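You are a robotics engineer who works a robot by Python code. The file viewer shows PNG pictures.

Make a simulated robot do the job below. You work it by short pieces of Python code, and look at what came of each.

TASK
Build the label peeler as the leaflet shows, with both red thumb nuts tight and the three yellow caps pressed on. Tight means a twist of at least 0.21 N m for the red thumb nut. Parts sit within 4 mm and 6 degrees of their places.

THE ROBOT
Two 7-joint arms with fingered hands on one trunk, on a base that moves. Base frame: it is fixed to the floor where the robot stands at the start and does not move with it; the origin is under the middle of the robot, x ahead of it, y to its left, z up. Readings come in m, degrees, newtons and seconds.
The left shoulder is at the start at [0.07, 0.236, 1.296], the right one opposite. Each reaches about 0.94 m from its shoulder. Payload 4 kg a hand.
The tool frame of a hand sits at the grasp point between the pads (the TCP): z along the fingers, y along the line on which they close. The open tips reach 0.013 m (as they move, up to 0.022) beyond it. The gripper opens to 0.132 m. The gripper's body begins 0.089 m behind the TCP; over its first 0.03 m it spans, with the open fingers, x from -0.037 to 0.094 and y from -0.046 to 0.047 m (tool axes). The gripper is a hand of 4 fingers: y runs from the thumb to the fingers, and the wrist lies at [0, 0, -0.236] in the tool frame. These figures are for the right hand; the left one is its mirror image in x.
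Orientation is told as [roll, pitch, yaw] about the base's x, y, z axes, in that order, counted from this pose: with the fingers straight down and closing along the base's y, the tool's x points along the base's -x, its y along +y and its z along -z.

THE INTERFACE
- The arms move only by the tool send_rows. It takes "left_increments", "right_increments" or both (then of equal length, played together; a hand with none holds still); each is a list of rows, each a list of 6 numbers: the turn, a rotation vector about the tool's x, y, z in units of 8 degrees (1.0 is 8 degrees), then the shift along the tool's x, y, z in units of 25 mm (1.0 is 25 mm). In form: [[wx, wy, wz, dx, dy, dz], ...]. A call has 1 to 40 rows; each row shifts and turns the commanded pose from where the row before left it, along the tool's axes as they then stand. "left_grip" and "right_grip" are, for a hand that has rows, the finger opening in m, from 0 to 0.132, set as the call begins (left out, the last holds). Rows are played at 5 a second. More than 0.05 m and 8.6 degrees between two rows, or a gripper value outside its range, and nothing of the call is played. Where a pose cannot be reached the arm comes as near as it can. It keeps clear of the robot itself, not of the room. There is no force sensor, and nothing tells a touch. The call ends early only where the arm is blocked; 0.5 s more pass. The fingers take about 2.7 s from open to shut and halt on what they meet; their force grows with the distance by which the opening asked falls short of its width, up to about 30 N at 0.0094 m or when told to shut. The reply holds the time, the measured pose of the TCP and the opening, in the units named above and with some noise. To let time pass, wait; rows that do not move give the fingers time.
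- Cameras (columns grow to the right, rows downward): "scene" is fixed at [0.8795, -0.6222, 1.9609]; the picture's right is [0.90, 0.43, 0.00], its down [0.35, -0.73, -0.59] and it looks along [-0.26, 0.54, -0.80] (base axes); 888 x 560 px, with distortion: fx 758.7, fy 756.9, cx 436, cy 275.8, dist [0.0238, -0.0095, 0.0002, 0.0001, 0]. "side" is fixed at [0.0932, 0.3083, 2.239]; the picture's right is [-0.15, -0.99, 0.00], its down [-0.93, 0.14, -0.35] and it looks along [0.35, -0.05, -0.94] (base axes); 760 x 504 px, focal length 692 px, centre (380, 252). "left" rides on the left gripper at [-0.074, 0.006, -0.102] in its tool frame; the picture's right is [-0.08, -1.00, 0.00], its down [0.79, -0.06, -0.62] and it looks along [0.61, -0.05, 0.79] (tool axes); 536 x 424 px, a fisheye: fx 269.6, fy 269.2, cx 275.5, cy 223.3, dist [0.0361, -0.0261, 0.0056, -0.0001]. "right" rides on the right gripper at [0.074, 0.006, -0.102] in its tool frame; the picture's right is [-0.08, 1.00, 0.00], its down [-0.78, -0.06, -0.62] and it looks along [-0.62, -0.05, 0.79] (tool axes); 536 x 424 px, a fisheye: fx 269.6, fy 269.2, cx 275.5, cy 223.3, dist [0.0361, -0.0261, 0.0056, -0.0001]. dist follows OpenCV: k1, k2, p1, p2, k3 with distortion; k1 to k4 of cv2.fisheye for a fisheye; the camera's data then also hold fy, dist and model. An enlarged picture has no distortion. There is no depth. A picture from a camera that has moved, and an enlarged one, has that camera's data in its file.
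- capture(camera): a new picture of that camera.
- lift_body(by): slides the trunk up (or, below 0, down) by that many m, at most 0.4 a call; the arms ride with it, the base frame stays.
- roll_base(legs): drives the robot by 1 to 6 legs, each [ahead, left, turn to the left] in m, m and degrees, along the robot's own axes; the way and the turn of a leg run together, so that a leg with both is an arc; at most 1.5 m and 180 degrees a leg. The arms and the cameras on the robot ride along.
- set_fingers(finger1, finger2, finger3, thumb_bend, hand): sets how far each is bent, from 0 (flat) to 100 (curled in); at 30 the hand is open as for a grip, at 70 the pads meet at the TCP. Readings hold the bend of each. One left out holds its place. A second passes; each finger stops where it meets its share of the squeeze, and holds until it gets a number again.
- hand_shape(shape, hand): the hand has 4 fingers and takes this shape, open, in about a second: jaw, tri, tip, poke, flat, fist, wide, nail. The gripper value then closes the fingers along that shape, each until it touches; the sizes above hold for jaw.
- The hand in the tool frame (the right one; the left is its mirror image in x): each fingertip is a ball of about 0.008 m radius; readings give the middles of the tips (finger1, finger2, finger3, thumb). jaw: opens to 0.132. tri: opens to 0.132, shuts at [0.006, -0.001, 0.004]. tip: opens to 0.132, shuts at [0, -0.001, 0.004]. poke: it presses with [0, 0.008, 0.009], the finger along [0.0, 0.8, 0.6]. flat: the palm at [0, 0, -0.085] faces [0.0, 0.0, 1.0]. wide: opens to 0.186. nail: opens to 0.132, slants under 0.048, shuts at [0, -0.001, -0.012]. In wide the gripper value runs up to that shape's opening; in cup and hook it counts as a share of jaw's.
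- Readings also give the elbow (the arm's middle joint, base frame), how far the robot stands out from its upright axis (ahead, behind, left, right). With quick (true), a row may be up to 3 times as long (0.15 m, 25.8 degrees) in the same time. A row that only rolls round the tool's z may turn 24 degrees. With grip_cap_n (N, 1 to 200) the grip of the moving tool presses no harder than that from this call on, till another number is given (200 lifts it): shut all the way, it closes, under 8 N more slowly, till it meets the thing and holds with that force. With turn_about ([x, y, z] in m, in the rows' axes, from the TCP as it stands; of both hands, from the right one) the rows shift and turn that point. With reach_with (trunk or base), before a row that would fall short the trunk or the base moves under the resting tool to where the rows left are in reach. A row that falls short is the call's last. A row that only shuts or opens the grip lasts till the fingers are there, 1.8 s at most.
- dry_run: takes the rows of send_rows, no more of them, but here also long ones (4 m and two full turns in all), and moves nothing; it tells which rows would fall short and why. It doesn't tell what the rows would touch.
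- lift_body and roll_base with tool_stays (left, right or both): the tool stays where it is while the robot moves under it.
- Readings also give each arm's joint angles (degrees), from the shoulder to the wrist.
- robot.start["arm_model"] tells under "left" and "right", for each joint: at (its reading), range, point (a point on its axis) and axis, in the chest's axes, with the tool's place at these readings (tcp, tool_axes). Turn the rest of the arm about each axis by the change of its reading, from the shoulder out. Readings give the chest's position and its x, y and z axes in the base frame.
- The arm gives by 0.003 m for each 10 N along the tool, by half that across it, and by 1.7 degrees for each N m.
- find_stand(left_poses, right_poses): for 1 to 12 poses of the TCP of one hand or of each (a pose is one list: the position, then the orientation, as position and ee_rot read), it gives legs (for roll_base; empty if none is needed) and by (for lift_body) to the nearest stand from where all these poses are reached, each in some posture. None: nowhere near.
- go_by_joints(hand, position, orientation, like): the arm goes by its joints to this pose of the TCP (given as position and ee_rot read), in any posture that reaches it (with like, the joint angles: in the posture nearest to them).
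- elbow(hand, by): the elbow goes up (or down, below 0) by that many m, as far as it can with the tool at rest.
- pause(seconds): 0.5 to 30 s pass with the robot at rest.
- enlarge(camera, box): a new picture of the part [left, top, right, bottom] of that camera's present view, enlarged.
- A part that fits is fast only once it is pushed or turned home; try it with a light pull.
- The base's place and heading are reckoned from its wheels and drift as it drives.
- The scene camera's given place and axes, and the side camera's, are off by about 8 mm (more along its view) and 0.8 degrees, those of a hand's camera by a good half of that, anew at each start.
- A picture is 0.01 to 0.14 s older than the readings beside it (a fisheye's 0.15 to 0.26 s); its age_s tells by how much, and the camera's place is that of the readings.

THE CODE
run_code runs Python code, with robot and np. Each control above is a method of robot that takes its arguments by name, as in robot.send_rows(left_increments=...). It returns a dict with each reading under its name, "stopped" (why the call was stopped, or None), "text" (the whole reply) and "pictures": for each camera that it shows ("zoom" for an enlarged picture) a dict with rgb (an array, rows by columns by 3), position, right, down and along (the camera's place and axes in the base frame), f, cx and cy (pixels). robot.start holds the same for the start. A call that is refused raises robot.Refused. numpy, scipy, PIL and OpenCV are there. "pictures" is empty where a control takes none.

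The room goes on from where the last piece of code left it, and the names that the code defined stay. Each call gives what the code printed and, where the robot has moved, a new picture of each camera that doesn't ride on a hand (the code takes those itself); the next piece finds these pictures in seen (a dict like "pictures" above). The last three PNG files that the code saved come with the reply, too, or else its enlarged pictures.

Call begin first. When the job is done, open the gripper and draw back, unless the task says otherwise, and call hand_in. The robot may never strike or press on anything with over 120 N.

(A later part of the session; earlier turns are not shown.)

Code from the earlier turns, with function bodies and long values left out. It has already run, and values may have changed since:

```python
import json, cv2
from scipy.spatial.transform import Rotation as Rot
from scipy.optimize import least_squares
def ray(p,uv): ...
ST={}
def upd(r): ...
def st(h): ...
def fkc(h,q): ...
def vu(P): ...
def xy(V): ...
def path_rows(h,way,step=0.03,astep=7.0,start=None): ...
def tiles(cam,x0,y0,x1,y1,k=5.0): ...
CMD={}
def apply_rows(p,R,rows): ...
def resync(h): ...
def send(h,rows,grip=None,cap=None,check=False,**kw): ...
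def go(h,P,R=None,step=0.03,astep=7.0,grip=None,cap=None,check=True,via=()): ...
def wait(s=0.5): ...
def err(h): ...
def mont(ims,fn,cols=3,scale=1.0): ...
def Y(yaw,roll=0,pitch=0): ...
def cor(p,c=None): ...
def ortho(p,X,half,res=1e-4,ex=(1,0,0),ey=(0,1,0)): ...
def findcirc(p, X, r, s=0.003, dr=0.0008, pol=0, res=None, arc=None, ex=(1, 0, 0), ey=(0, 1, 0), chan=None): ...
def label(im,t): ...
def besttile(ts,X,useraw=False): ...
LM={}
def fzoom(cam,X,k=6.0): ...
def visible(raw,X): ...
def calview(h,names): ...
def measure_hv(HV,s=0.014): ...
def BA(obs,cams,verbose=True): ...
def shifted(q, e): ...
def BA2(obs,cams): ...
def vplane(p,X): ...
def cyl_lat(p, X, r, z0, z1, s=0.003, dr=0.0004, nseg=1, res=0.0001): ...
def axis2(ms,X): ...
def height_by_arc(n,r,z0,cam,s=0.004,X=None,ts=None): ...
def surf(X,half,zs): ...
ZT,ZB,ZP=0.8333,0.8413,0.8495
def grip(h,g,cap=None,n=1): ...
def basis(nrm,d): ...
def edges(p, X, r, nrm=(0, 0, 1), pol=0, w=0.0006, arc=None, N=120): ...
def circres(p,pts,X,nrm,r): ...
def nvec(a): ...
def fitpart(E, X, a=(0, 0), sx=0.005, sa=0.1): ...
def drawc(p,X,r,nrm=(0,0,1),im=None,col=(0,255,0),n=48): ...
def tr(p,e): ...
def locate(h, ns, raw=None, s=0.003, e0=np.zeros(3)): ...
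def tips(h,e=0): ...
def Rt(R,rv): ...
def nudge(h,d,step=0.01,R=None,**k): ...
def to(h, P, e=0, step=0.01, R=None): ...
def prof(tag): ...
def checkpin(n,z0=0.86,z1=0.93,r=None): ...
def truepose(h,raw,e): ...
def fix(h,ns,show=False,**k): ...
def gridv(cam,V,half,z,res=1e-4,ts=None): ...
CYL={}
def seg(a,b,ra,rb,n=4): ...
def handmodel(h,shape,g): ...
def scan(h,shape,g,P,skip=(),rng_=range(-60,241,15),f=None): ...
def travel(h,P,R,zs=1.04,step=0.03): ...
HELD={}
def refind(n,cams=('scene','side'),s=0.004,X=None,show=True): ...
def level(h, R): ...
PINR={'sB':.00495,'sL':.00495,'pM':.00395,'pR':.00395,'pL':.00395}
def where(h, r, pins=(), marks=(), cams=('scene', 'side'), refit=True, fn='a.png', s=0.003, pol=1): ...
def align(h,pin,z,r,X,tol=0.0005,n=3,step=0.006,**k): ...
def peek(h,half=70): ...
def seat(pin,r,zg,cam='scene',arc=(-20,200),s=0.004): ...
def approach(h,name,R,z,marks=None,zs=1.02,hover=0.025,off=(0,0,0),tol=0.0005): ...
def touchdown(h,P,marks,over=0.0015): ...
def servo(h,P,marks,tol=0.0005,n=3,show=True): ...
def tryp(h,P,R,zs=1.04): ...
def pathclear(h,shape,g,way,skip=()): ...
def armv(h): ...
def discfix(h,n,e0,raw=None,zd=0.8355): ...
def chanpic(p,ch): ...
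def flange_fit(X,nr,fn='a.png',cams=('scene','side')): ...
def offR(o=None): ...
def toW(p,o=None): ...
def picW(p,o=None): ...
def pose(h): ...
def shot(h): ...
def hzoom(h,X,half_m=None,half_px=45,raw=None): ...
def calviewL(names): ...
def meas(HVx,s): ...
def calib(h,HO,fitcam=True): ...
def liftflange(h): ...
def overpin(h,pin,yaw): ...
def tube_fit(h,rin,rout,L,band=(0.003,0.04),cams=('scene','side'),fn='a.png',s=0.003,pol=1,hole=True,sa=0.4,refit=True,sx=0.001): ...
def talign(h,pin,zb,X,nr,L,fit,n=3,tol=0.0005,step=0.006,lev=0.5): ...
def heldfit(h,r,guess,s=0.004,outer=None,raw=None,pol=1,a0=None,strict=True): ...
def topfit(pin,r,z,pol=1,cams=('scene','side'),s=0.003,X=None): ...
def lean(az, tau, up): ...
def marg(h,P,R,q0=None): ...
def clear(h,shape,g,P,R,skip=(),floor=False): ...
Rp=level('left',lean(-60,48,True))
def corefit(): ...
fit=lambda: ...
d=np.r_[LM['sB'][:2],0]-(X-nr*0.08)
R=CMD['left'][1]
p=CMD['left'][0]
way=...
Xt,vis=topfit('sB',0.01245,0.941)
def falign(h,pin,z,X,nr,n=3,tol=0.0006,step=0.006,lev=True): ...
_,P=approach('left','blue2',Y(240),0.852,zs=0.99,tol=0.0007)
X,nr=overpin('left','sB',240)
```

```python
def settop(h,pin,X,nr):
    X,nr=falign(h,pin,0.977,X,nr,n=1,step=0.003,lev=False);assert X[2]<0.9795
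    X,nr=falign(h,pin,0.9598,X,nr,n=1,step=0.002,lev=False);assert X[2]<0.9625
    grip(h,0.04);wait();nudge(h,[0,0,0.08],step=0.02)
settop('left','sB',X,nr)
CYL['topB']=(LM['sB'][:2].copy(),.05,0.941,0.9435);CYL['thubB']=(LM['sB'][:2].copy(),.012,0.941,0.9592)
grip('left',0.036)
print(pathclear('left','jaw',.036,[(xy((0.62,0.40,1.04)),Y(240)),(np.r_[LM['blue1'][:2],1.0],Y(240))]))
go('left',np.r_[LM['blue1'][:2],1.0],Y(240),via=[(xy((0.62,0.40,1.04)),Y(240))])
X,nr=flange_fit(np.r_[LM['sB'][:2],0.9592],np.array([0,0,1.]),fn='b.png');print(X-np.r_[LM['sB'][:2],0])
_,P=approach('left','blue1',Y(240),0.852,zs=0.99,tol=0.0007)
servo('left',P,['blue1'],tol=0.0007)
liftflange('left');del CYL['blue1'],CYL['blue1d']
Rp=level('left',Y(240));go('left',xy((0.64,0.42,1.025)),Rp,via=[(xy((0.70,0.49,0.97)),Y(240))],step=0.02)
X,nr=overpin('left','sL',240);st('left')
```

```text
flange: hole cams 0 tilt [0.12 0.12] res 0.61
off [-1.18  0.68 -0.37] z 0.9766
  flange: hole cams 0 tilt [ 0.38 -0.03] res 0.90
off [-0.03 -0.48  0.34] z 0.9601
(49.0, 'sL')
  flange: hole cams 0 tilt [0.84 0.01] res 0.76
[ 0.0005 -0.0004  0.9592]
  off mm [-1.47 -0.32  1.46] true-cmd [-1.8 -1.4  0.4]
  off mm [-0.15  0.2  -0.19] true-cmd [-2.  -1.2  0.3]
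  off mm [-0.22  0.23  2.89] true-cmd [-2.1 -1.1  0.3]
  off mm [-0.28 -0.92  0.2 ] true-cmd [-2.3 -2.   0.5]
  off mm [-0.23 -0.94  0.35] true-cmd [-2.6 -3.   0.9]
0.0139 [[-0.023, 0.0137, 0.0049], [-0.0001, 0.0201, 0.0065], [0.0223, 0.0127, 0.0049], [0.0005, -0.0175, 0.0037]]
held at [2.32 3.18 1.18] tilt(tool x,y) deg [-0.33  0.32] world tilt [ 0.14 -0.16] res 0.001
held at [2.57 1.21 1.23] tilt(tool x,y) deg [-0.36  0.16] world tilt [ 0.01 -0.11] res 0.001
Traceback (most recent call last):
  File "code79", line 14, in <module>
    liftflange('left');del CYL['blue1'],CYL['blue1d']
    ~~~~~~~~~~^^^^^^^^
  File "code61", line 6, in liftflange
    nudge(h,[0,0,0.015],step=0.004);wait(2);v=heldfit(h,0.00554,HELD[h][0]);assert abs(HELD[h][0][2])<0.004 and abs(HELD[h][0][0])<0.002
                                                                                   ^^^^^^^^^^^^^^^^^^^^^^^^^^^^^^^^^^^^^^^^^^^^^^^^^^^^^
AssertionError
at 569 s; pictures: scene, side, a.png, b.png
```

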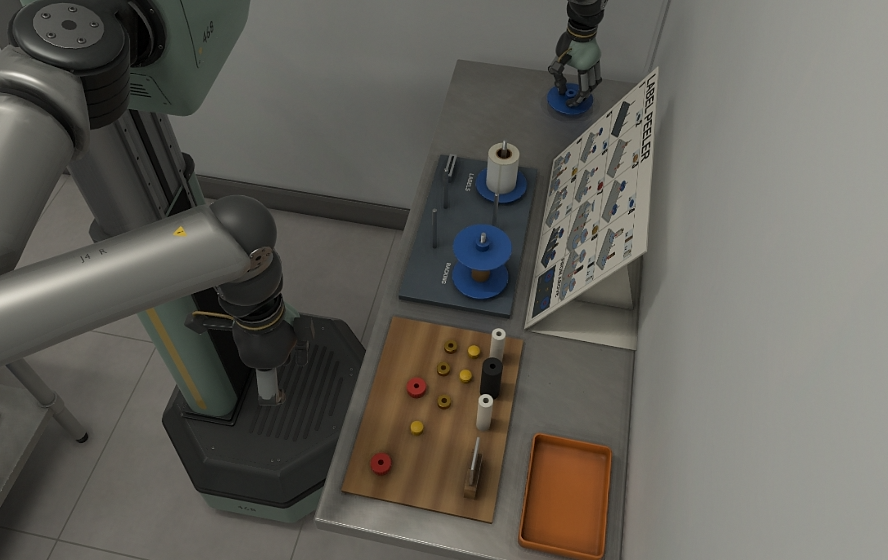

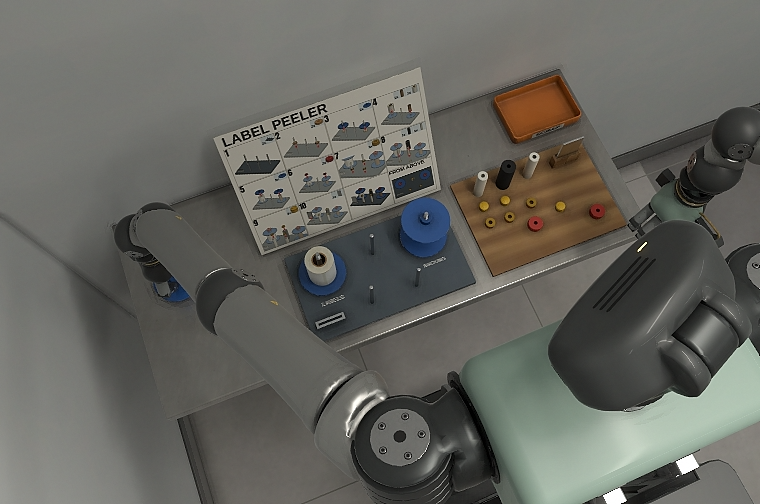

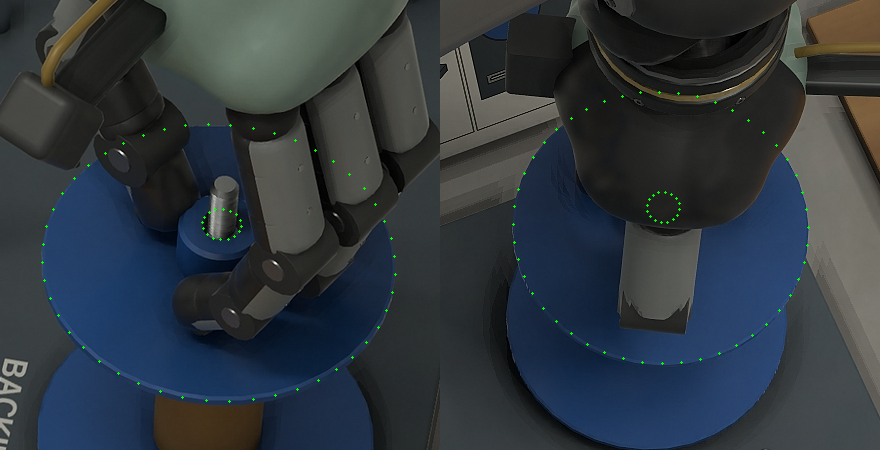

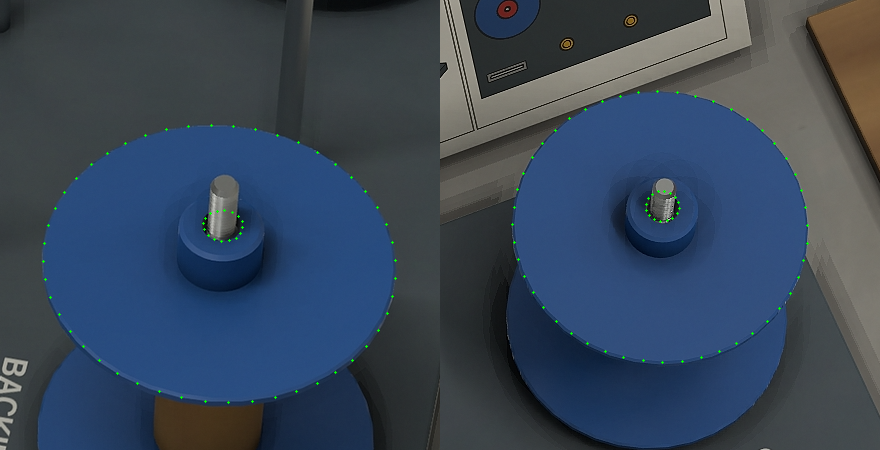

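```python
wait(4);v=heldfit('left',0.00554,HELD['left'][0]);x0=HELD['left'][0].copy()
nudge('left',[0,0,0.03],step=0.01);wait(3);v=heldfit('left',0.00554,HELD['left'][0]);assert abs(HELD['left'][0][0]-x0[0])<0.0005
del CYL['blue1'],CYL['blue1d']
Rp=level('left',Y(240));go('left',xy((0.64,0.42,1.025)),Rp,via=[(xy((0.70,0.49,0.97)),Y(240))],step=0.02)
X,nr=overpin('left','sL',240);st('left')
```

```text
held at [2.63 1.21 1.32] tilt(tool x,y) deg [-0.44  0.17] world tilt [ 0.01 -0.2 ] res 0.000
held at [2.67 1.2  1.33] tilt(tool x,y) deg [-0.4   0.11] world tilt [-0.06 -0.08] res 0.001
held at [2.86 1.15 1.45] tilt(tool x,y) deg [-0.22 -0.07] world tilt [-0.14  0.76] res 0.001
  used ['prior', 'scene'] e [2.23 1.   0.35] sig [0.28 0.86 0.81] chi [-0.2  0. ]
  flange: hole cams 1 tilt [-0.1   0.33] res 0.80
[-0.1702 -1.8073 44.2799]
  flange: hole cams 1 tilt [-0.08  0.19] res 0.87
off [-1.01  0.67 -1.22] z 0.9978
  flange: hole cams 1 tilt [-0.05  0.19] res 0.87
off [-0.95  0.84  0.02] z 0.9990
  flange: hole cams 1 tilt [-0.05  0.22] res 0.83
off [-0.61 -0.06  0.29] z 0.9993
left t 589.1 pos [0.5625, 0.3643, 1.002] rot [0.2, -0.8, -105.9] gap 0.0162 j [89.2, 40.6, -110.2, 100.3, -69.0, -3.7, 119.4] stopped None
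at 589 s; pictures: scene, side, a.png
```

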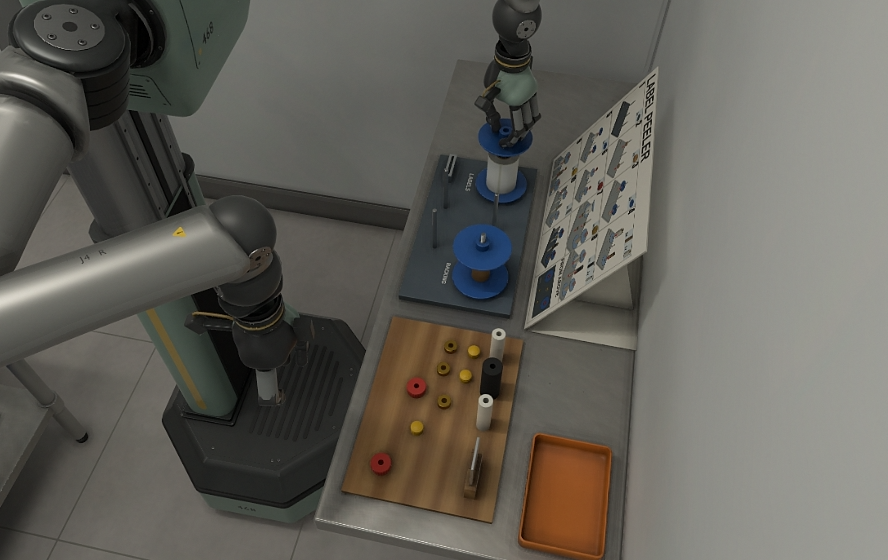

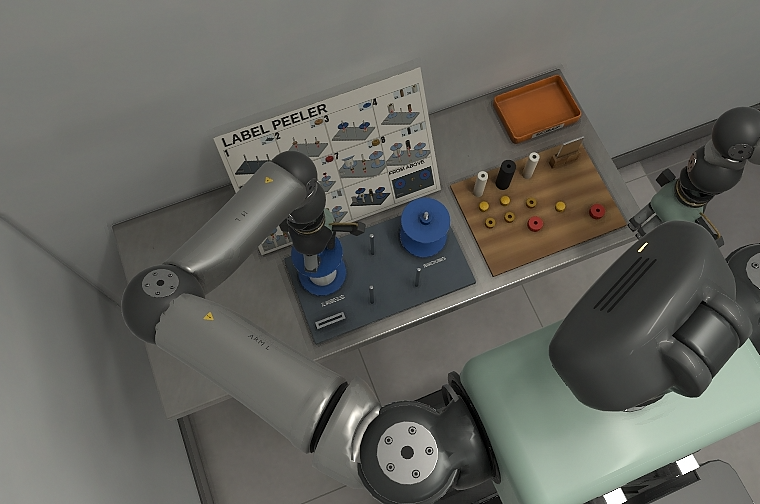

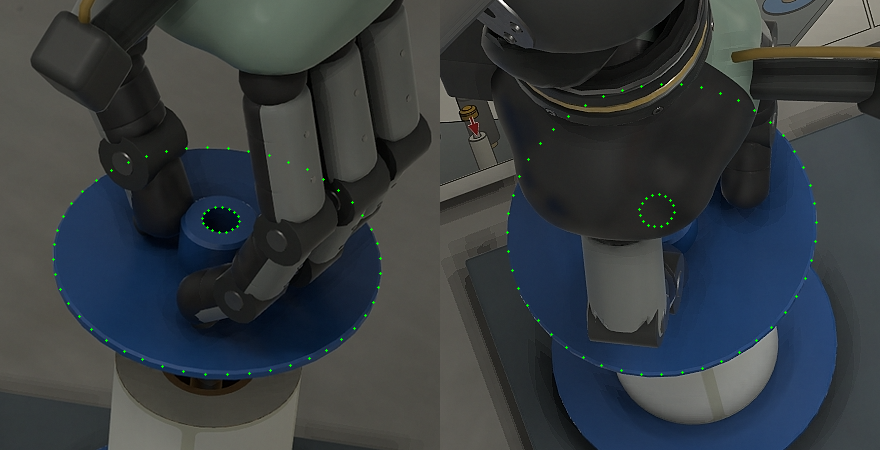

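```python
settop('left','sL',X,nr)
CYL['topL']=(LM['sL'][:2].copy(),.05,0.941,0.9435);CYL['thubL']=(LM['sL'][:2].copy(),.012,0.941,0.9592)
way=[(xy((0.52,0.35,1.04)),Y(180)),(xy((0.42,0.35,1.04)),Y(140)),(xy((0.36,0.35,1.0)),Y(100,0,-10)),(xy((0.30,0.37,0.80)),Y(60,0,-15)),(xy((0.27,0.37,0.62)),Y(45,0,-15))]
print(pathclear('left','jaw',.04,way));go('left',*way[-1],via=way[:-1]);st('left')
X,nr=flange_fit(np.r_[LM['sL'][:2],0.9592],np.array([0,0,1.]),fn='b.png');print(X-np.r_[LM['sL'][:2],0])
upd(robot.roll_base(legs=[[-0.005,0.025,0],[0,0,20.8]]));print(ST['robot x, y, heading'],ST['stopped']);st('right')
```

```text
flange: hole cams 0 tilt [-0.07  0.44] res 0.62
off [ 1.12 -0.63 -0.09] z 0.9769
  flange: hole cams 0 tilt [-0.02  0.68] res 0.63
off [-0.54  0.16 -0.02] z 0.9598
(49.4, 'sL')
Traceback (most recent call last):
  File "code81", line 5, in <module>
    print(pathclear('left','jaw',.04,way));go('left',*way[-1],via=way[:-1]);st('left')
                                           ~~^^^^^^^^^^^^^^^^^^^^^^^^^^^^^^
  File "code18", line 25, in go
    return send(h,rows,grip,cap,check)
  File "code18", line 12, in send
    if 'fall short' in for_t: raise RuntimeError(for_t[:400])
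                              ^^^^^^^^^^^^^^^^^^^^^^^^^^^^^^^
RuntimeError: left hand would fall short: row 20, 21 (row 20: joint 4, 5 at its end (1 is at the shoulder); short by 0.006 m and 3.0 degrees; another posture of the arm reaches the last pose; with reach_with the robot looks for a place from which the rows are in reach)
left fingertips at the last pose, as now bent (base frame): [[0.162, 0.453, 0.622], [0.151, 0.434, 0.616], [0.139, 0.415, 0.61], [0.199, 0.404,
at 597 s; pictures: scene, side, a.png
```

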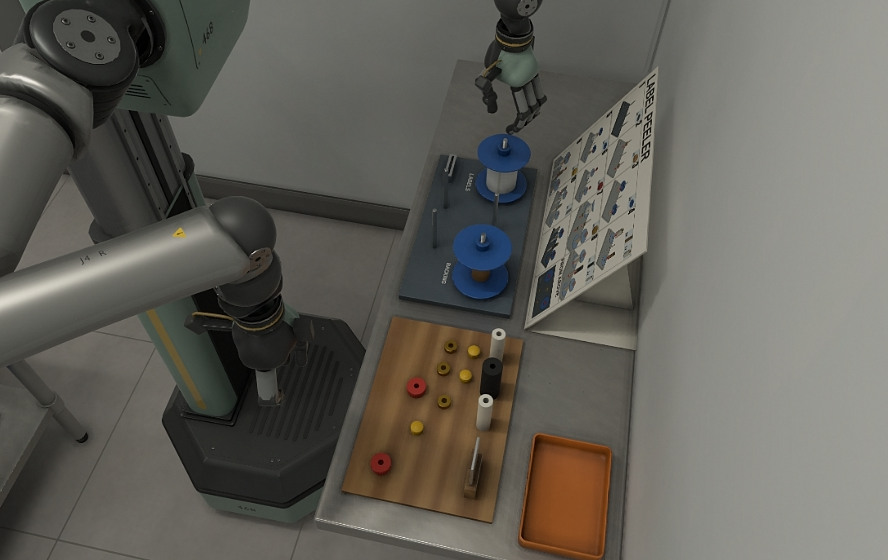

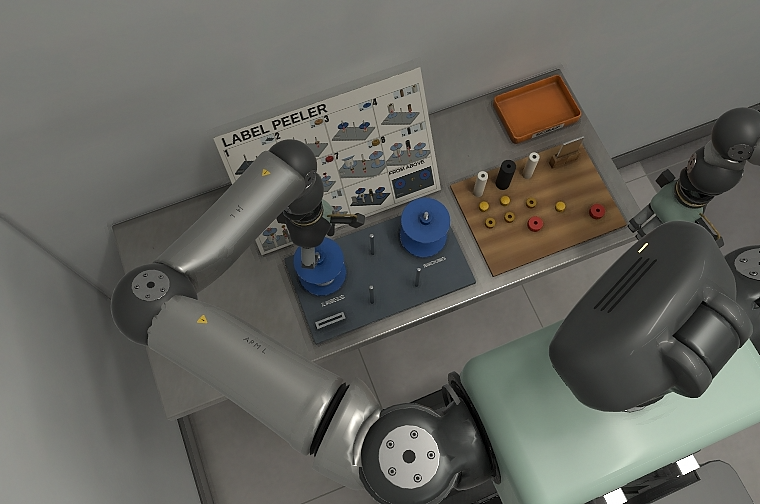

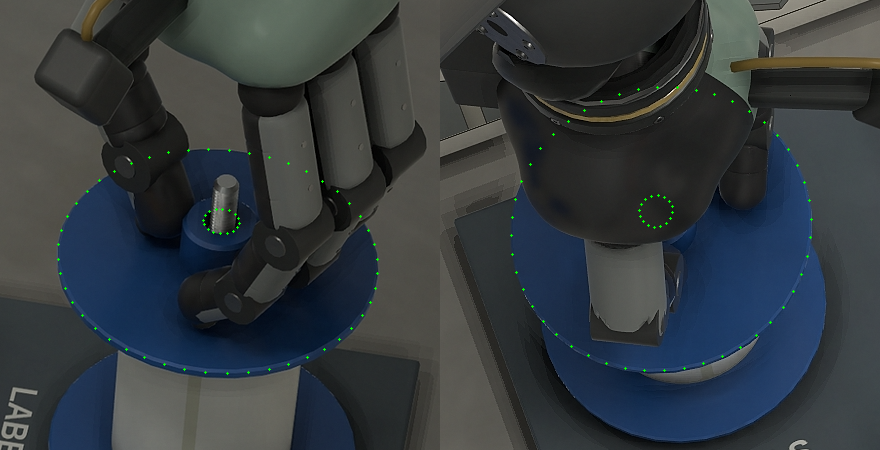

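```python
way=[(xy((0.54,0.40,1.03)),Y(180)),(xy((0.44,0.42,0.97)),Y(130)),(xy((0.36,0.41,0.90)),Y(90,0,-10)),(xy((0.30,0.38,0.78)),Y(60,0,-15)),(xy((0.27,0.37,0.62)),Y(45,0,-15))]
print(pathclear('left','jaw',.04,way));go('left',*way[-1],via=way[:-1]);st('left')
X,nr=flange_fit(np.r_[LM['sL'][:2],0.9592],np.array([0,0,1.]),fn='b.png');print(X-np.r_[LM['sL'][:2],0])
upd(robot.roll_base(legs=[[-0.005,0.025,0],[0,0,20.8]]));print(ST['robot x, y, heading'],ST['stopped']);st('right')
```

```text
(48.2, 'sL')
left t 604.9 pos [0.173, 0.4189, 0.6203] rot [-0.4, -14.5, 59.2] gap 0.0404 j [22.4, 44.2, -123.8, 77.9, 10.6, -42.6, -116.8] stopped None
  flange: hole cams 0 tilt [ 0.09 -0.21] res 0.58
[-0.0004  0.0003  0.959 ]
[0.1122, 0.0537, 33.4] None
right t 606.9 pos [0.5549, -0.0936, 1.0599] rot [0.0, 0.0, 43.1] gap 0.0402 j [51.4, 89.2, -65.2, 141.7, -81.8, -11.1, 42.3] stopped None
at 607 s; pictures: scene, side, b.png
```

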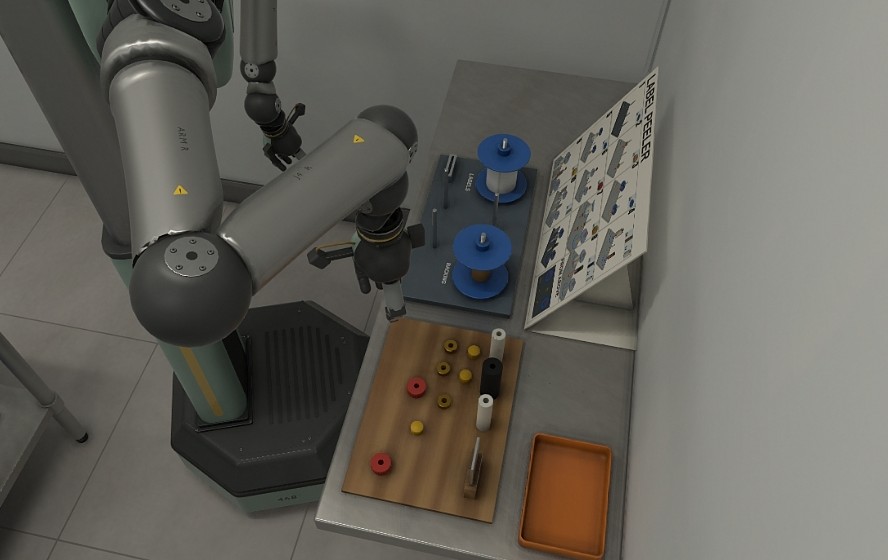

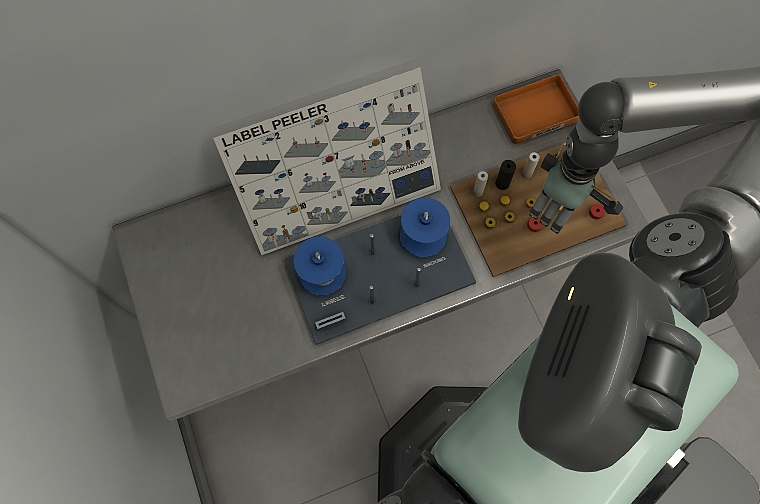

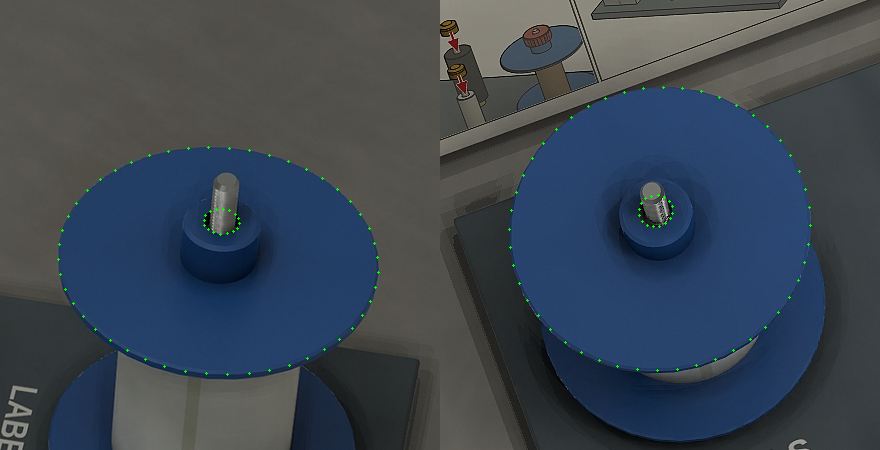

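```python
OFF=np.zeros(3);resync('right');resync('left')
grip('right',0.13)
HVR=[]
def calviewR(names):
    wait(0.5);raw=shot('right');out=[(n,hzoom('right',LM[n],raw=raw)) for n in names if visible(raw,LM[n])];HVR.append((raw,out));print([o[0] for o in out])
nR=['redA','redB','brass1','brass3','white1','white2']
for V,R in [((0.58,-0.27,1.0),Y(0)),((0.60,-0.24,1.01),Y(90)),((0.60,-0.22,1.02),Y(170))]:
    go('right',xy(V),R);calviewR(nR)
go('right',xy((0.60,0.10,1.06)),Y(60),via=[(xy((0.58,-0.15,1.06)),Y(100))])
for n in['redA','redB','brass1','brass2','brass3']: refind(n,cams=('side',),s=0.003)
HOR,vis=meas(HVR,0.012);xR=calib('right',HOR,False);mont(vis,'a.png',8,0.7)
```

```text
['redA', 'redB', 'brass3', 'white2']
['redA', 'brass1', 'brass3', 'white1', 'white2']
['redA', 'brass1', 'brass3', 'white1']
redA side [-0.07 -0.    0.  ] 1.0
redB side [-0.11  0.02  0.  ] 1.0
brass1 side [-0.08 -0.01  0.  ] 1.0
brass2 side [-0.12 -0.    0.  ] 1.0
brass3 side [-0.09  0.    0.  ] 1.0
cam [ 0.4099 -0.0062 -0.1565] [ 2.9396 -4.9723  4.7538] +- [0.001 0.001 0.001] off [ 0.9255 -0.4687] -0.025403634677065298 +- [0.4867 0.3748] 0.06085206048662957 rms 0.023819204504777126
[[0.4, 0.2, 0.3], [-0.1, -0.4, 1.1], [-0.3, 0.2, 0.6]]
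at 623 s; pictures: scene, side, a.png
```

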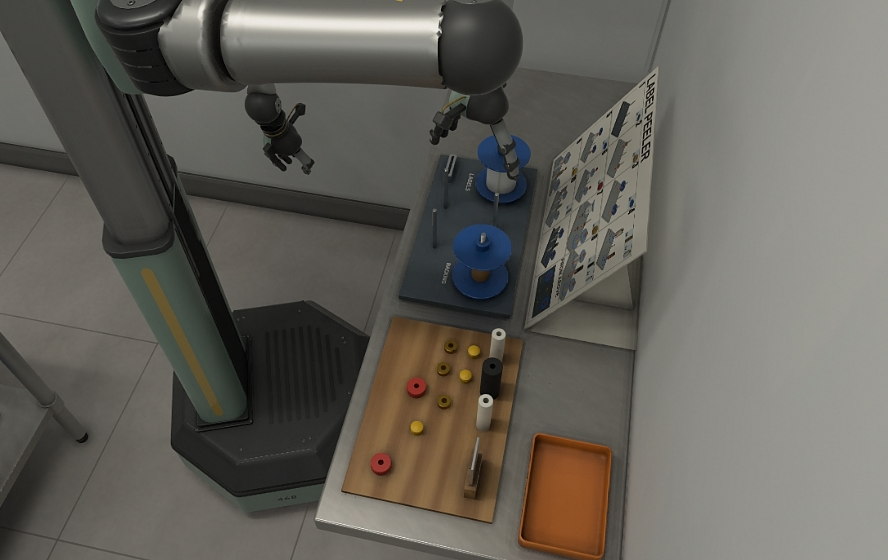

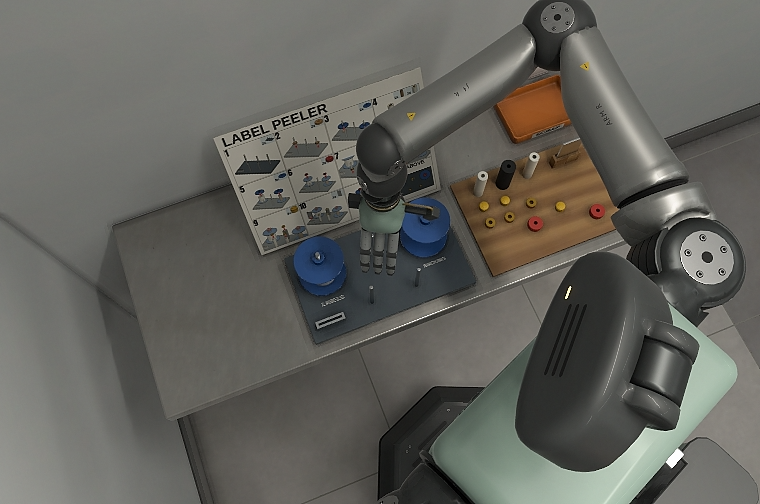

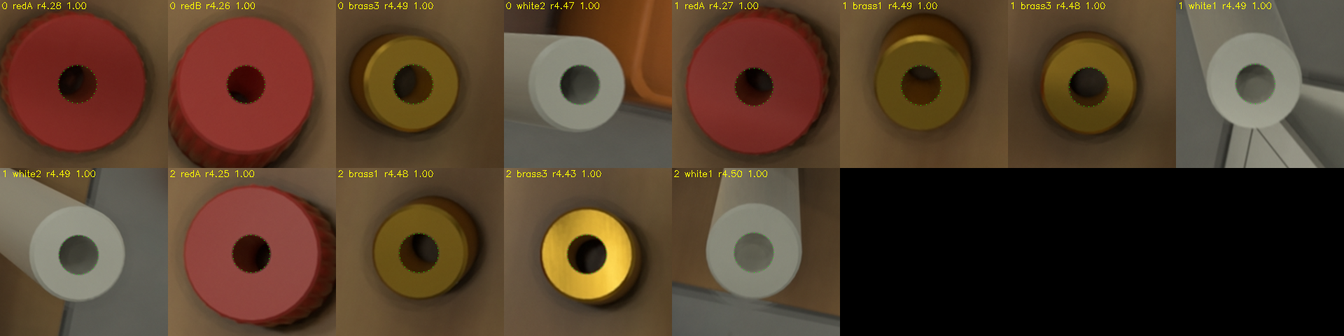

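```python
OFF=xR[6:9].copy()
for h in CMD: CMD[h]=(toW(CMD[h][0]),offR()@CMD[h][1])
for n in['redA','redB']: print(n);scan('right','tip',.042,np.r_[LM[n][:2],0.857],[n])
for n in['sL','sB']: print(n);scan('right','tip',.042,np.r_[LM[n][:2],0.972],[n,'thub'+n[1]],range(-90,271,30))
for n in['sL','sB']:
    for y in(-90,-70,240,260): m,q=marg('right',np.r_[LM[n][:2],0.985],Y(y));print(n,y,round(m),np.round(q))
```

```text
redA
-60: -4.4 black | -45: 3.8 brass2 | -30: 1.7 cap1 | -15: 7.2 brass1 | 0: 10.9 brass1 | 15: 16.5 cap3 | 30: 14.7 brass3 | 45: 7.4 brass3 | 60: 2.0 brass3 | 75: 0.4 brass3 | 90: 3.6 brass3 | 105: 9.9 brass3 | 120: 9.6 brass2 | 135: 6.2 brass2 | 150: 6.9 brass2 | 165: 11.5 brass2 | 180: 12.4 cap3 | 195: 10.2 cap3 | 210: 14.6 cap3 | 225: 7.6 brass3 | 240: -1.8 white2
redB
-60: 17.8 cap3 | -45: 8.7 cap3 | -30: 13.6 cap3 | -15: 9.2 cap3 | 0: 13.9 redA | 15: 22.3 redA | 30: 44.9 redA | 45: 60.5 cap3 | 60: 65.7 cap3 | 75: 58.0 cap3 | 90: 49.2 cap3 | 105: 40.4 cap3 | 120: 32.2 cap3 | 135: 26.5 cap3 | 150: 24.7 cap3 | 165: 27.3 cap3 | 180: 33.6 cap3 | 195: 42.1 cap3 | 210: 50.8 cap3 | 225: 45.6 stand | 240: 26.3 stand
sL
-90: 15.0 topL | -60: 15.0 topL | -30: 15.0 topL | 0: 15.0 topL | 30: 15.0 topL | 60: 15.0 topL | 90: 15.0 topL | 120: 15.0 topL | 150: 15.0 topL | 180: 15.0 topL | 210: 15.0 topL | 240: 15.0 topL | 270: 15.0 topL
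sB
-90: 15.0 topB | -60: 15.0 topB | -30: 15.0 topB | 0: 15.0 topB | 30: 15.0 topB | 60: 15.0 topB | 90: 15.0 topB | 120: 15.0 topB | 150: 15.0 topB | 180: 15.0 topB | 210: 15.0 topB | 240: 15.0 topB | 270: 15.0 topB
sL -90 6 [  99.   -3. -135.   77.  -47.   18. -166.]
sL -70 14 [  85.    4. -109.   70.  -70.    2.  158.]
sL 240 24 [  92.    1. -123.   74.  -59.   11. -144.]
sL 260 13 [  96.   -2. -130.   76.  -52.   16. -159.]
sB -90 0 [  81.   43. -103.  106.  -73.  -12.  172.]
sB -70 17 [  90.   41. -115.  107.  -65.   -8.  155.]
sB 240 19 [  95.   38. -124.  108.  -59.   -5. -153.]
sB 260 2 [ 101.   35. -132.  109.  -53.   -2. -170.]
at 623 s; pictures: none, as the robot has not moved
```

```python
upd(robot.hand_shape(shape='tip',hand='right'));grip('right',0.042)
_,P=approach('right','redB',Y(90),0.8568,zs=1.04)
touchdown('right',P,['redB'],over=0.0003)
grip('right',0.025,n=3);wait();print(ST['right_finger_gap'],ST['right_fingertips'])
heldfit('right',0.00432,(0,0,0.0015))
nudge('right',[0,0,0.012],step=0.003);wait(2);v=heldfit('right',0.00432,HELD['right'][0]);print(ST['right_finger_gap'],ST['right_fingertips'])
wait(3);v=heldfit('right',0.00432,HELD['right'][0])
mont([v,peek('right',90)],'a.png')
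```

```text
off mm [-0.38 -1.26 -0.67] true-cmd [-0.1 -1.  -1.6]
  off mm [ 0.45 -0.3  -0.29] true-cmd [ 0.3 -1.3 -1.8]
e [-0.27  0.52 -1.62] res 0.006 ['redB'] true-cmd [ 0.38 -0.76 -0.8 ] [-0.06  0.02 -0.01]
  at [0.25 0.39 0.71]
0.0269 [[0.023, 0.0819, 0.0027], [0.0005, 0.0196, 0.0057], [-0.0232, 0.0788, 0.0048], [0.0, -0.0234, 0.0022]]
held at [ 0.09 -0.1   2.01] tilt(tool x,y) deg [-0.21  0.86] world tilt [-0.86  0.07] res 0.001
held at [0.18 0.01 2.17] tilt(tool x,y) deg [-0.18  0.9 ] world tilt [-0.93  0.03] res 0.000
0.0269 [[0.0237, 0.0776, 0.0039], [-0.0001, 0.0214, 0.0054], [-0.0232, 0.0788, 0.0048], [0.0, -0.0234, 0.0022]]
held at [0.19 0.01 2.15] tilt(tool x,y) deg [-0.2   0.94] world tilt [-0.97  0.04] res 0.001
at 647 s; pictures: scene, side, a.png
```

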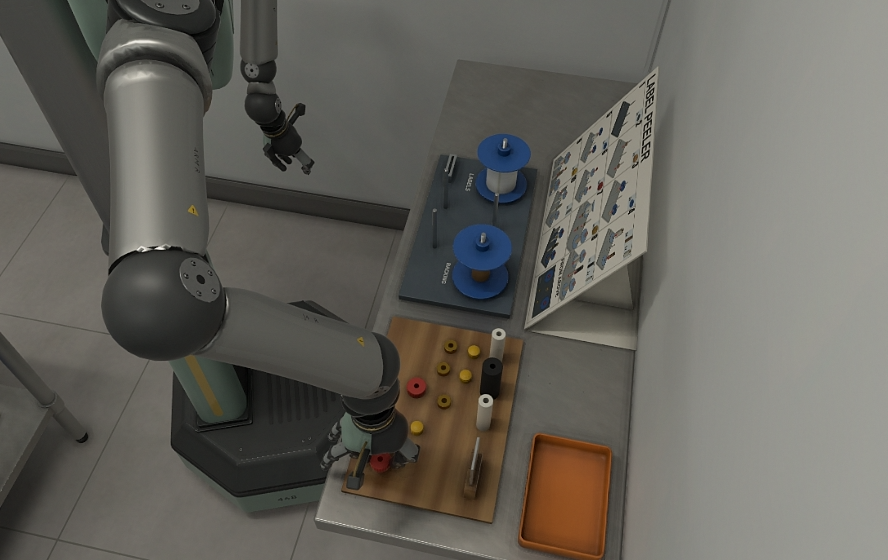

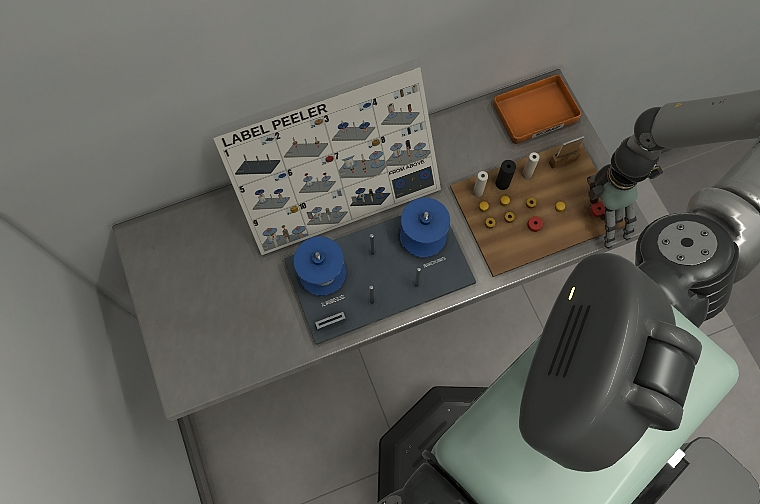

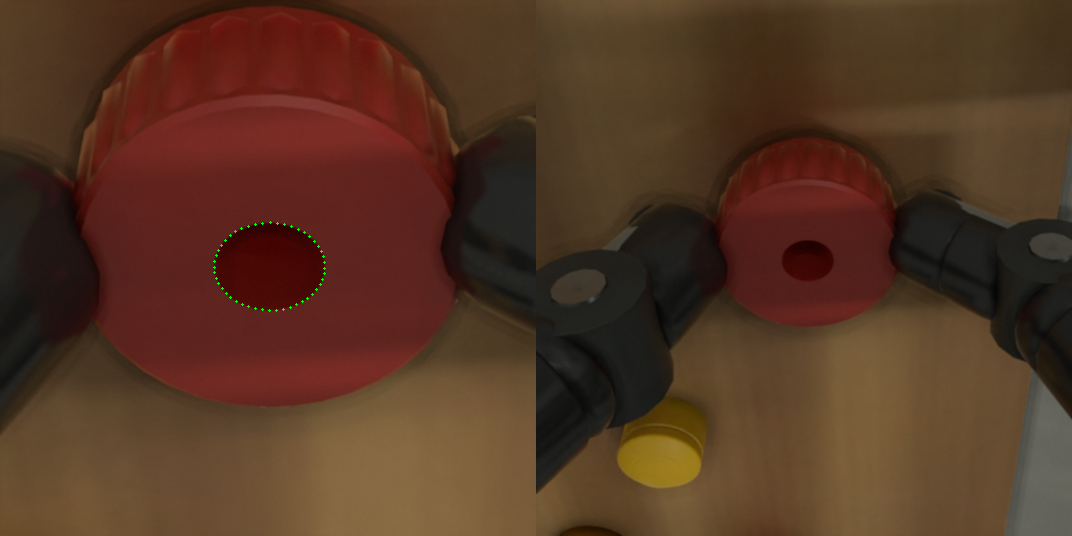

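```python
def align(h,pin,z,r,X,tol=0.0005,n=3,step=0.006,**k):
    T=np.r_[LM[pin][:2],z]
    for i in range(n):
        d=T-X
        if np.linalg.norm(d[:2])<0.0015:d[:2]*=0.7
        nudge(h,d,step=step);wait();X,nr=where(h,r,**k);print('off',np.round((X-T)*1e3,2),'z %.4f'%X[2])
        if np.linalg.norm((X-T)[:2])<tol and abs(X[2]-z)<0.002: break
    return X
del CYL['redB']
nudge('right',[0,0,0.05],step=0.012)
Rp=level('right',Y(130))
travel('right',np.r_[LM['sB'][:2],1.005]-Rp@HELD['right'][0],Rp,zs=1.03,step=0.02);wait()
kw=dict(pins=[('pR',0.86,0.90)],marks=['brass1'],cams=('scene','side'))
X,nr=where('right',0.00432,**kw);print((X-LM['sB'])*1e3)
mont([shot('right'),fzoom('scene',X),fzoom('side',X)],'b.png',3,0.7);st('right')
```

```text
held at [ 0.14 -0.    2.14] tilt(tool x,y) deg [-0.16  1.09] world tilt [-0.03 -0.27] res 0.001
  used ['marks', 'prior', 'scene'] e [-1.89 -2.   -0.89] sig [0.12 0.25 0.3 ] chi [-1.2 -1.1 -0.6  0.5 -0.3]
[-2.1675 -1.2404 27.4439]
right t 654.6 pos [0.6142, 0.1346, 1.0066] rot [0.9, -0.3, 143.2] gap 0.0269 j [90.2, 42.7, -111.1, 109.8, -70.4, -6.2, -43.5] stopped None
at 655 s; pictures: scene, side, a.png, b.png
```

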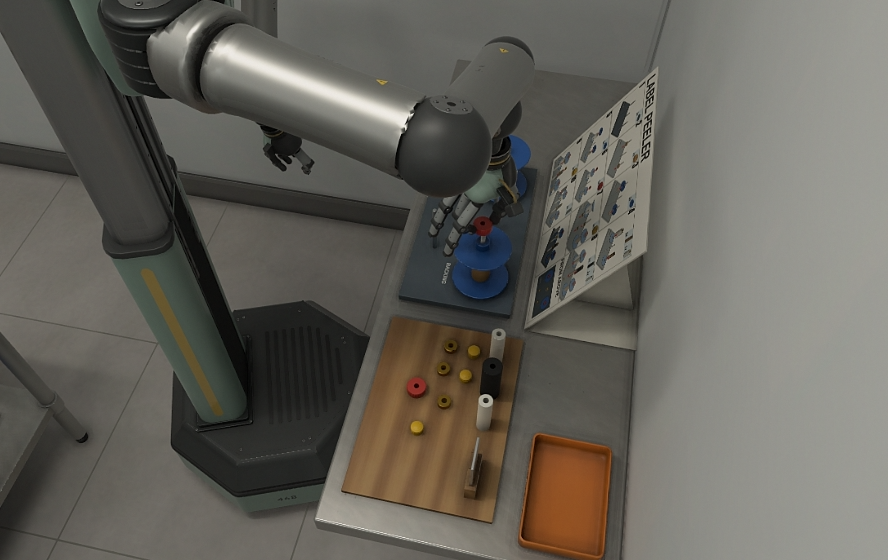

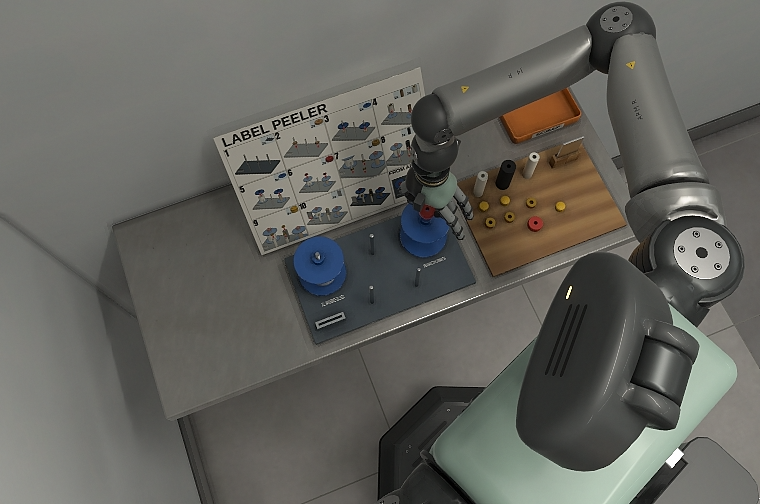

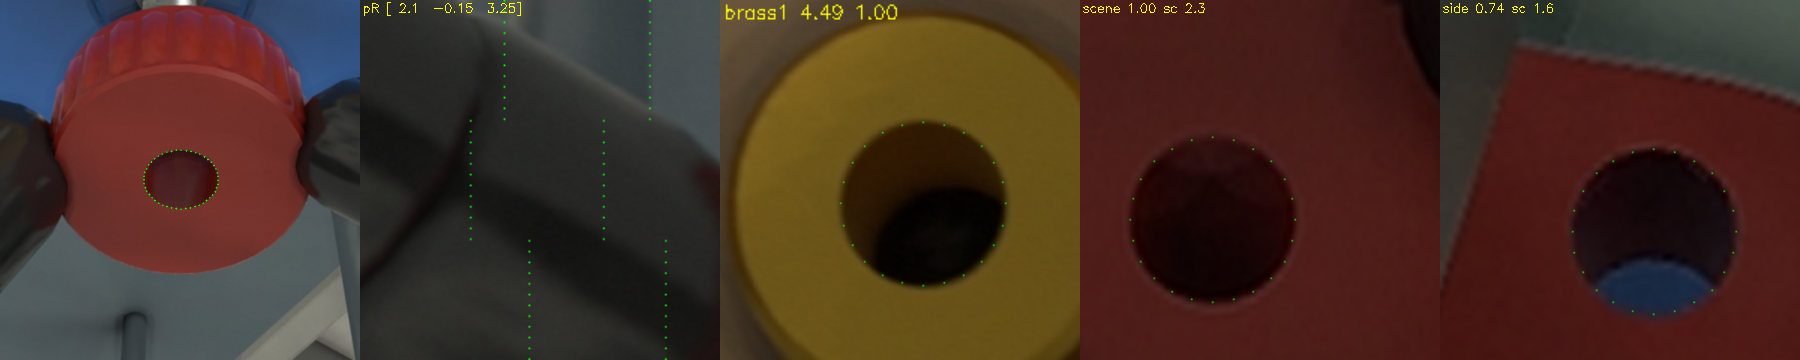

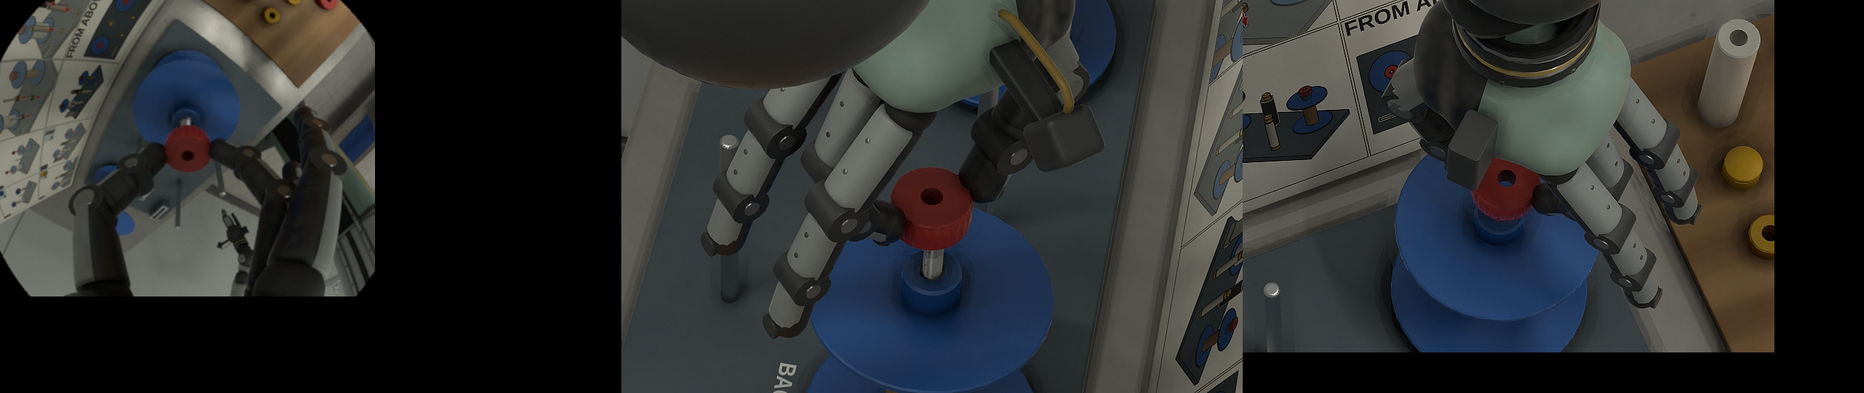

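```python
def where(h,r,pins=(),marks=(),cams=('scene','side'),refit=True,fn='a.png',s=0.003,pol=1,minsc=1.0,mininl=0.62):
    raw=shot(h);vis=[]
    if refit: vis.append(cv2.resize(heldfit(h,r,HELD[h][0],s=0.002,raw=raw,a0=HELD[h][1],pol=pol),(360,360)))
    P,R=truepose(h,raw,0);X0=P+R@HELD[h][0];nr=R@HELD[h][1];A=[np.eye(3)/0.0012];b=[np.zeros(3)];tags=['prior']*3
    for n,z0,z1 in pins:
        z=cor(hzoom(h,np.r_[LM[n][:2],(z0+z1)/2],raw=raw));ex,o,v=cyl_lat(z,LM[n],PINR[n],z0,z1,s=0.004,dr=0.0002,nseg=3)
        good=np.ptp(o[:,1])<4e-4;vis.append(label(cv2.resize(v,(360,360)),'%s %s'%(n,np.round(o[:,1]*1e3,2))))
        if good: A.append(ex[None]/2e-4);b.append([-np.median(o[:,1])/2e-4]);tags.append(n)
    if marks:
        e,v,m,used=locate(h,marks,raw);vis+=[cv2.resize(x,(360,360)) for x in v];A.append(np.eye(3)/6e-4);b.append(e/6e-4);tags+=['marks']*3
    for cam in cams:
        t=cor(fzoom(cam,X0));ex,ey=basis(nr,X0-t['position']);o=findcirc(t,X0,r-4e-5,s=s,dr=0.00015,pol=pol,ex=ex,ey=ey)
        vis.append(label(cv2.resize(o['vis'],(360,360)),'%s %.2f sc %.1f'%(cam,o['inl'],o['score'])))
        if o['inl']>mininl and o['score']>minsc:
            d=ray(t,o['uv']);u=np.cross(d,[0,0,1]);u/=np.linalg.norm(u);w=np.cross(d,u);M=np.stack([u,w]);A.append(M/1e-4);b.append(M@(o['X']-X0)/1e-4);tags+=[cam]*2
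    A=np.concatenate(A);b=np.concatenate(b);d=np.linalg.lstsq(A,b,rcond=None)[0];sg=np.sqrt(np.diag(np.linalg.inv(A.T@A)))
    print('  used',sorted(set(tags)),'e',np.round(d*1e3,2),'sig',np.round(sg*1e3,2),'chi',np.round((A@d-b)[3:],1))
    if fn: mont(vis,fn,5)
    return X0+d,nr
kw=dict(cams=('scene','side'),s=0.0035)
X=align('right','sB',0.9935,0.00432,X,tol=0.0004,**kw)
for i in range(8):
    z0=X[2];d=np.r_[(LM['sB']-X)[:2]*0.4,-0.002];nudge('right',d,step=0.001);wait();X,nr=where('right',0.00432,**kw);print('nut',np.round((X-LM['sB'])*1e3,2))
    if z0-X[2]<0.0008 or X[2]<0.981:break
mont([peek('right'),fzoom('scene',X)],'b.png',3,0.8)
```

```text
held at [ 0.13 -0.05  2.18] tilt(tool x,y) deg [-0.17  1.23] world tilt [-0.08 -0.12] res 0.002
  used ['prior', 'scene', 'side'] e [-1.67  0.1  -0.35] sig [0.08 0.08 0.14] chi [-0.2  0.1 -0.2 -0.2]
off [ 0.06  2.02 -2.  ] z 0.9915
held at [ 0.15 -0.04  2.16] tilt(tool x,y) deg [-0.18  1.21] world tilt [ 0.01 -0.18] res 0.000
  used ['prior', 'scene', 'side'] e [-1.47 -0.81 -1.46] sig [0.08 0.08 0.14] chi [-0.1 -0.1 -0.1 -0.2]
off [-0.48 -0.65  1.07] z 0.9946
held at [ 0.14 -0.04  2.16] tilt(tool x,y) deg [-0.25  1.26] world tilt [-0.04 -0.18] res 0.001
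  used ['prior', 'scene', 'side'] e [-0.84 -1.65 -0.49] sig [0.08 0.08 0.14] chi [-0.2  0.  -0.3 -0.1]
off [ 0.66 -0.13 -0.53] z 0.9930
held at [ 0.16 -0.03  2.14] tilt(tool x,y) deg [-0.26  1.17] world tilt [-0.01 -0.17] res 0.001
  used ['prior', 'scene', 'side'] e [-2.11 -1.09 -0.5 ] sig [0.08 0.08 0.14] chi [-0.2  0.1 -0.3 -0.3]
nut [ 0.43  0.33 13.79]
held at [ 0.16 -0.04  2.14] tilt(tool x,y) deg [-0.27  1.15] world tilt [-0.01 -0.08] res 0.001
  used ['prior', 'scene', 'side'] e [-2.61  0.37 -1.19] sig [0.08 0.08 0.14] chi [-0.2  0.1 -0.2 -0.3]
nut [-0.48  0.19 11.04]
held at [ 0.17 -0.04  2.11] tilt(tool x,y) deg [0.91 1.18] world tilt [ 0.89 -0.84] res 0.001
  used ['prior', 'scene', 'side'] e [-2.38  0.45 -0.9 ] sig [0.08 0.08 0.14] chi [-0.1  0.1 -0.1 -0.3]
nut [ 0.28 -0.84  9.15]
held at [ 0.08 -0.56  1.93] tilt(tool x,y) deg [-0.18 -0.63] world tilt [1.09 1.27] res 0.001
  used ['prior', 'scene', 'side'] e [-0.91  0.39 -0.82] sig [0.08 0.08 0.14] chi [-0.4  0.1 -0.3 -0.3]
nut [0.22 0.53 7.78]
held at [-0.58 -0.29  3.11] tilt(tool x,y) deg [ 0.38 -0.04] world tilt [1.19 0.53] res 0.024
Traceback (most recent call last):
  File "code87", line 24, in <module>
    z0=X[2];d=np.r_[(LM['sB']-X)[:2]*0.4,-0.002];nudge('right',d,step=0.001);wait();X,nr=where('right',0.00432,**kw);print('nut',np.round((X-LM['sB'])*1e3,2))
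                                                                                         ~~~~~^^^^^^^^^^^^^^^^^^^^^^
  File "code87", line 4, in where
    if refit: vis.append(cv2.resize(heldfit(h,r,HELD[h][0],s=0.002,raw=raw,a0=HELD[h][1],pol=pol),(360,360)))
                                    ~~~~~~~^^^^^^^^^^^^^^^^^^^^^^^^^^^^^^^^^^^^^^^^^^^^^^^^^^^^^^
  File "code65", line 18, in heldfit
    if m>0.02 and strict: mont([vis],'fail.png');raise RuntimeError('bad held fit')
                                                 ^^^^^^^^^^^^^^^^^^^^^^^^^^^^^^^^^^
RuntimeError: bad held fit
at 665 s; pictures: scene, side, a.png, fail.png
```

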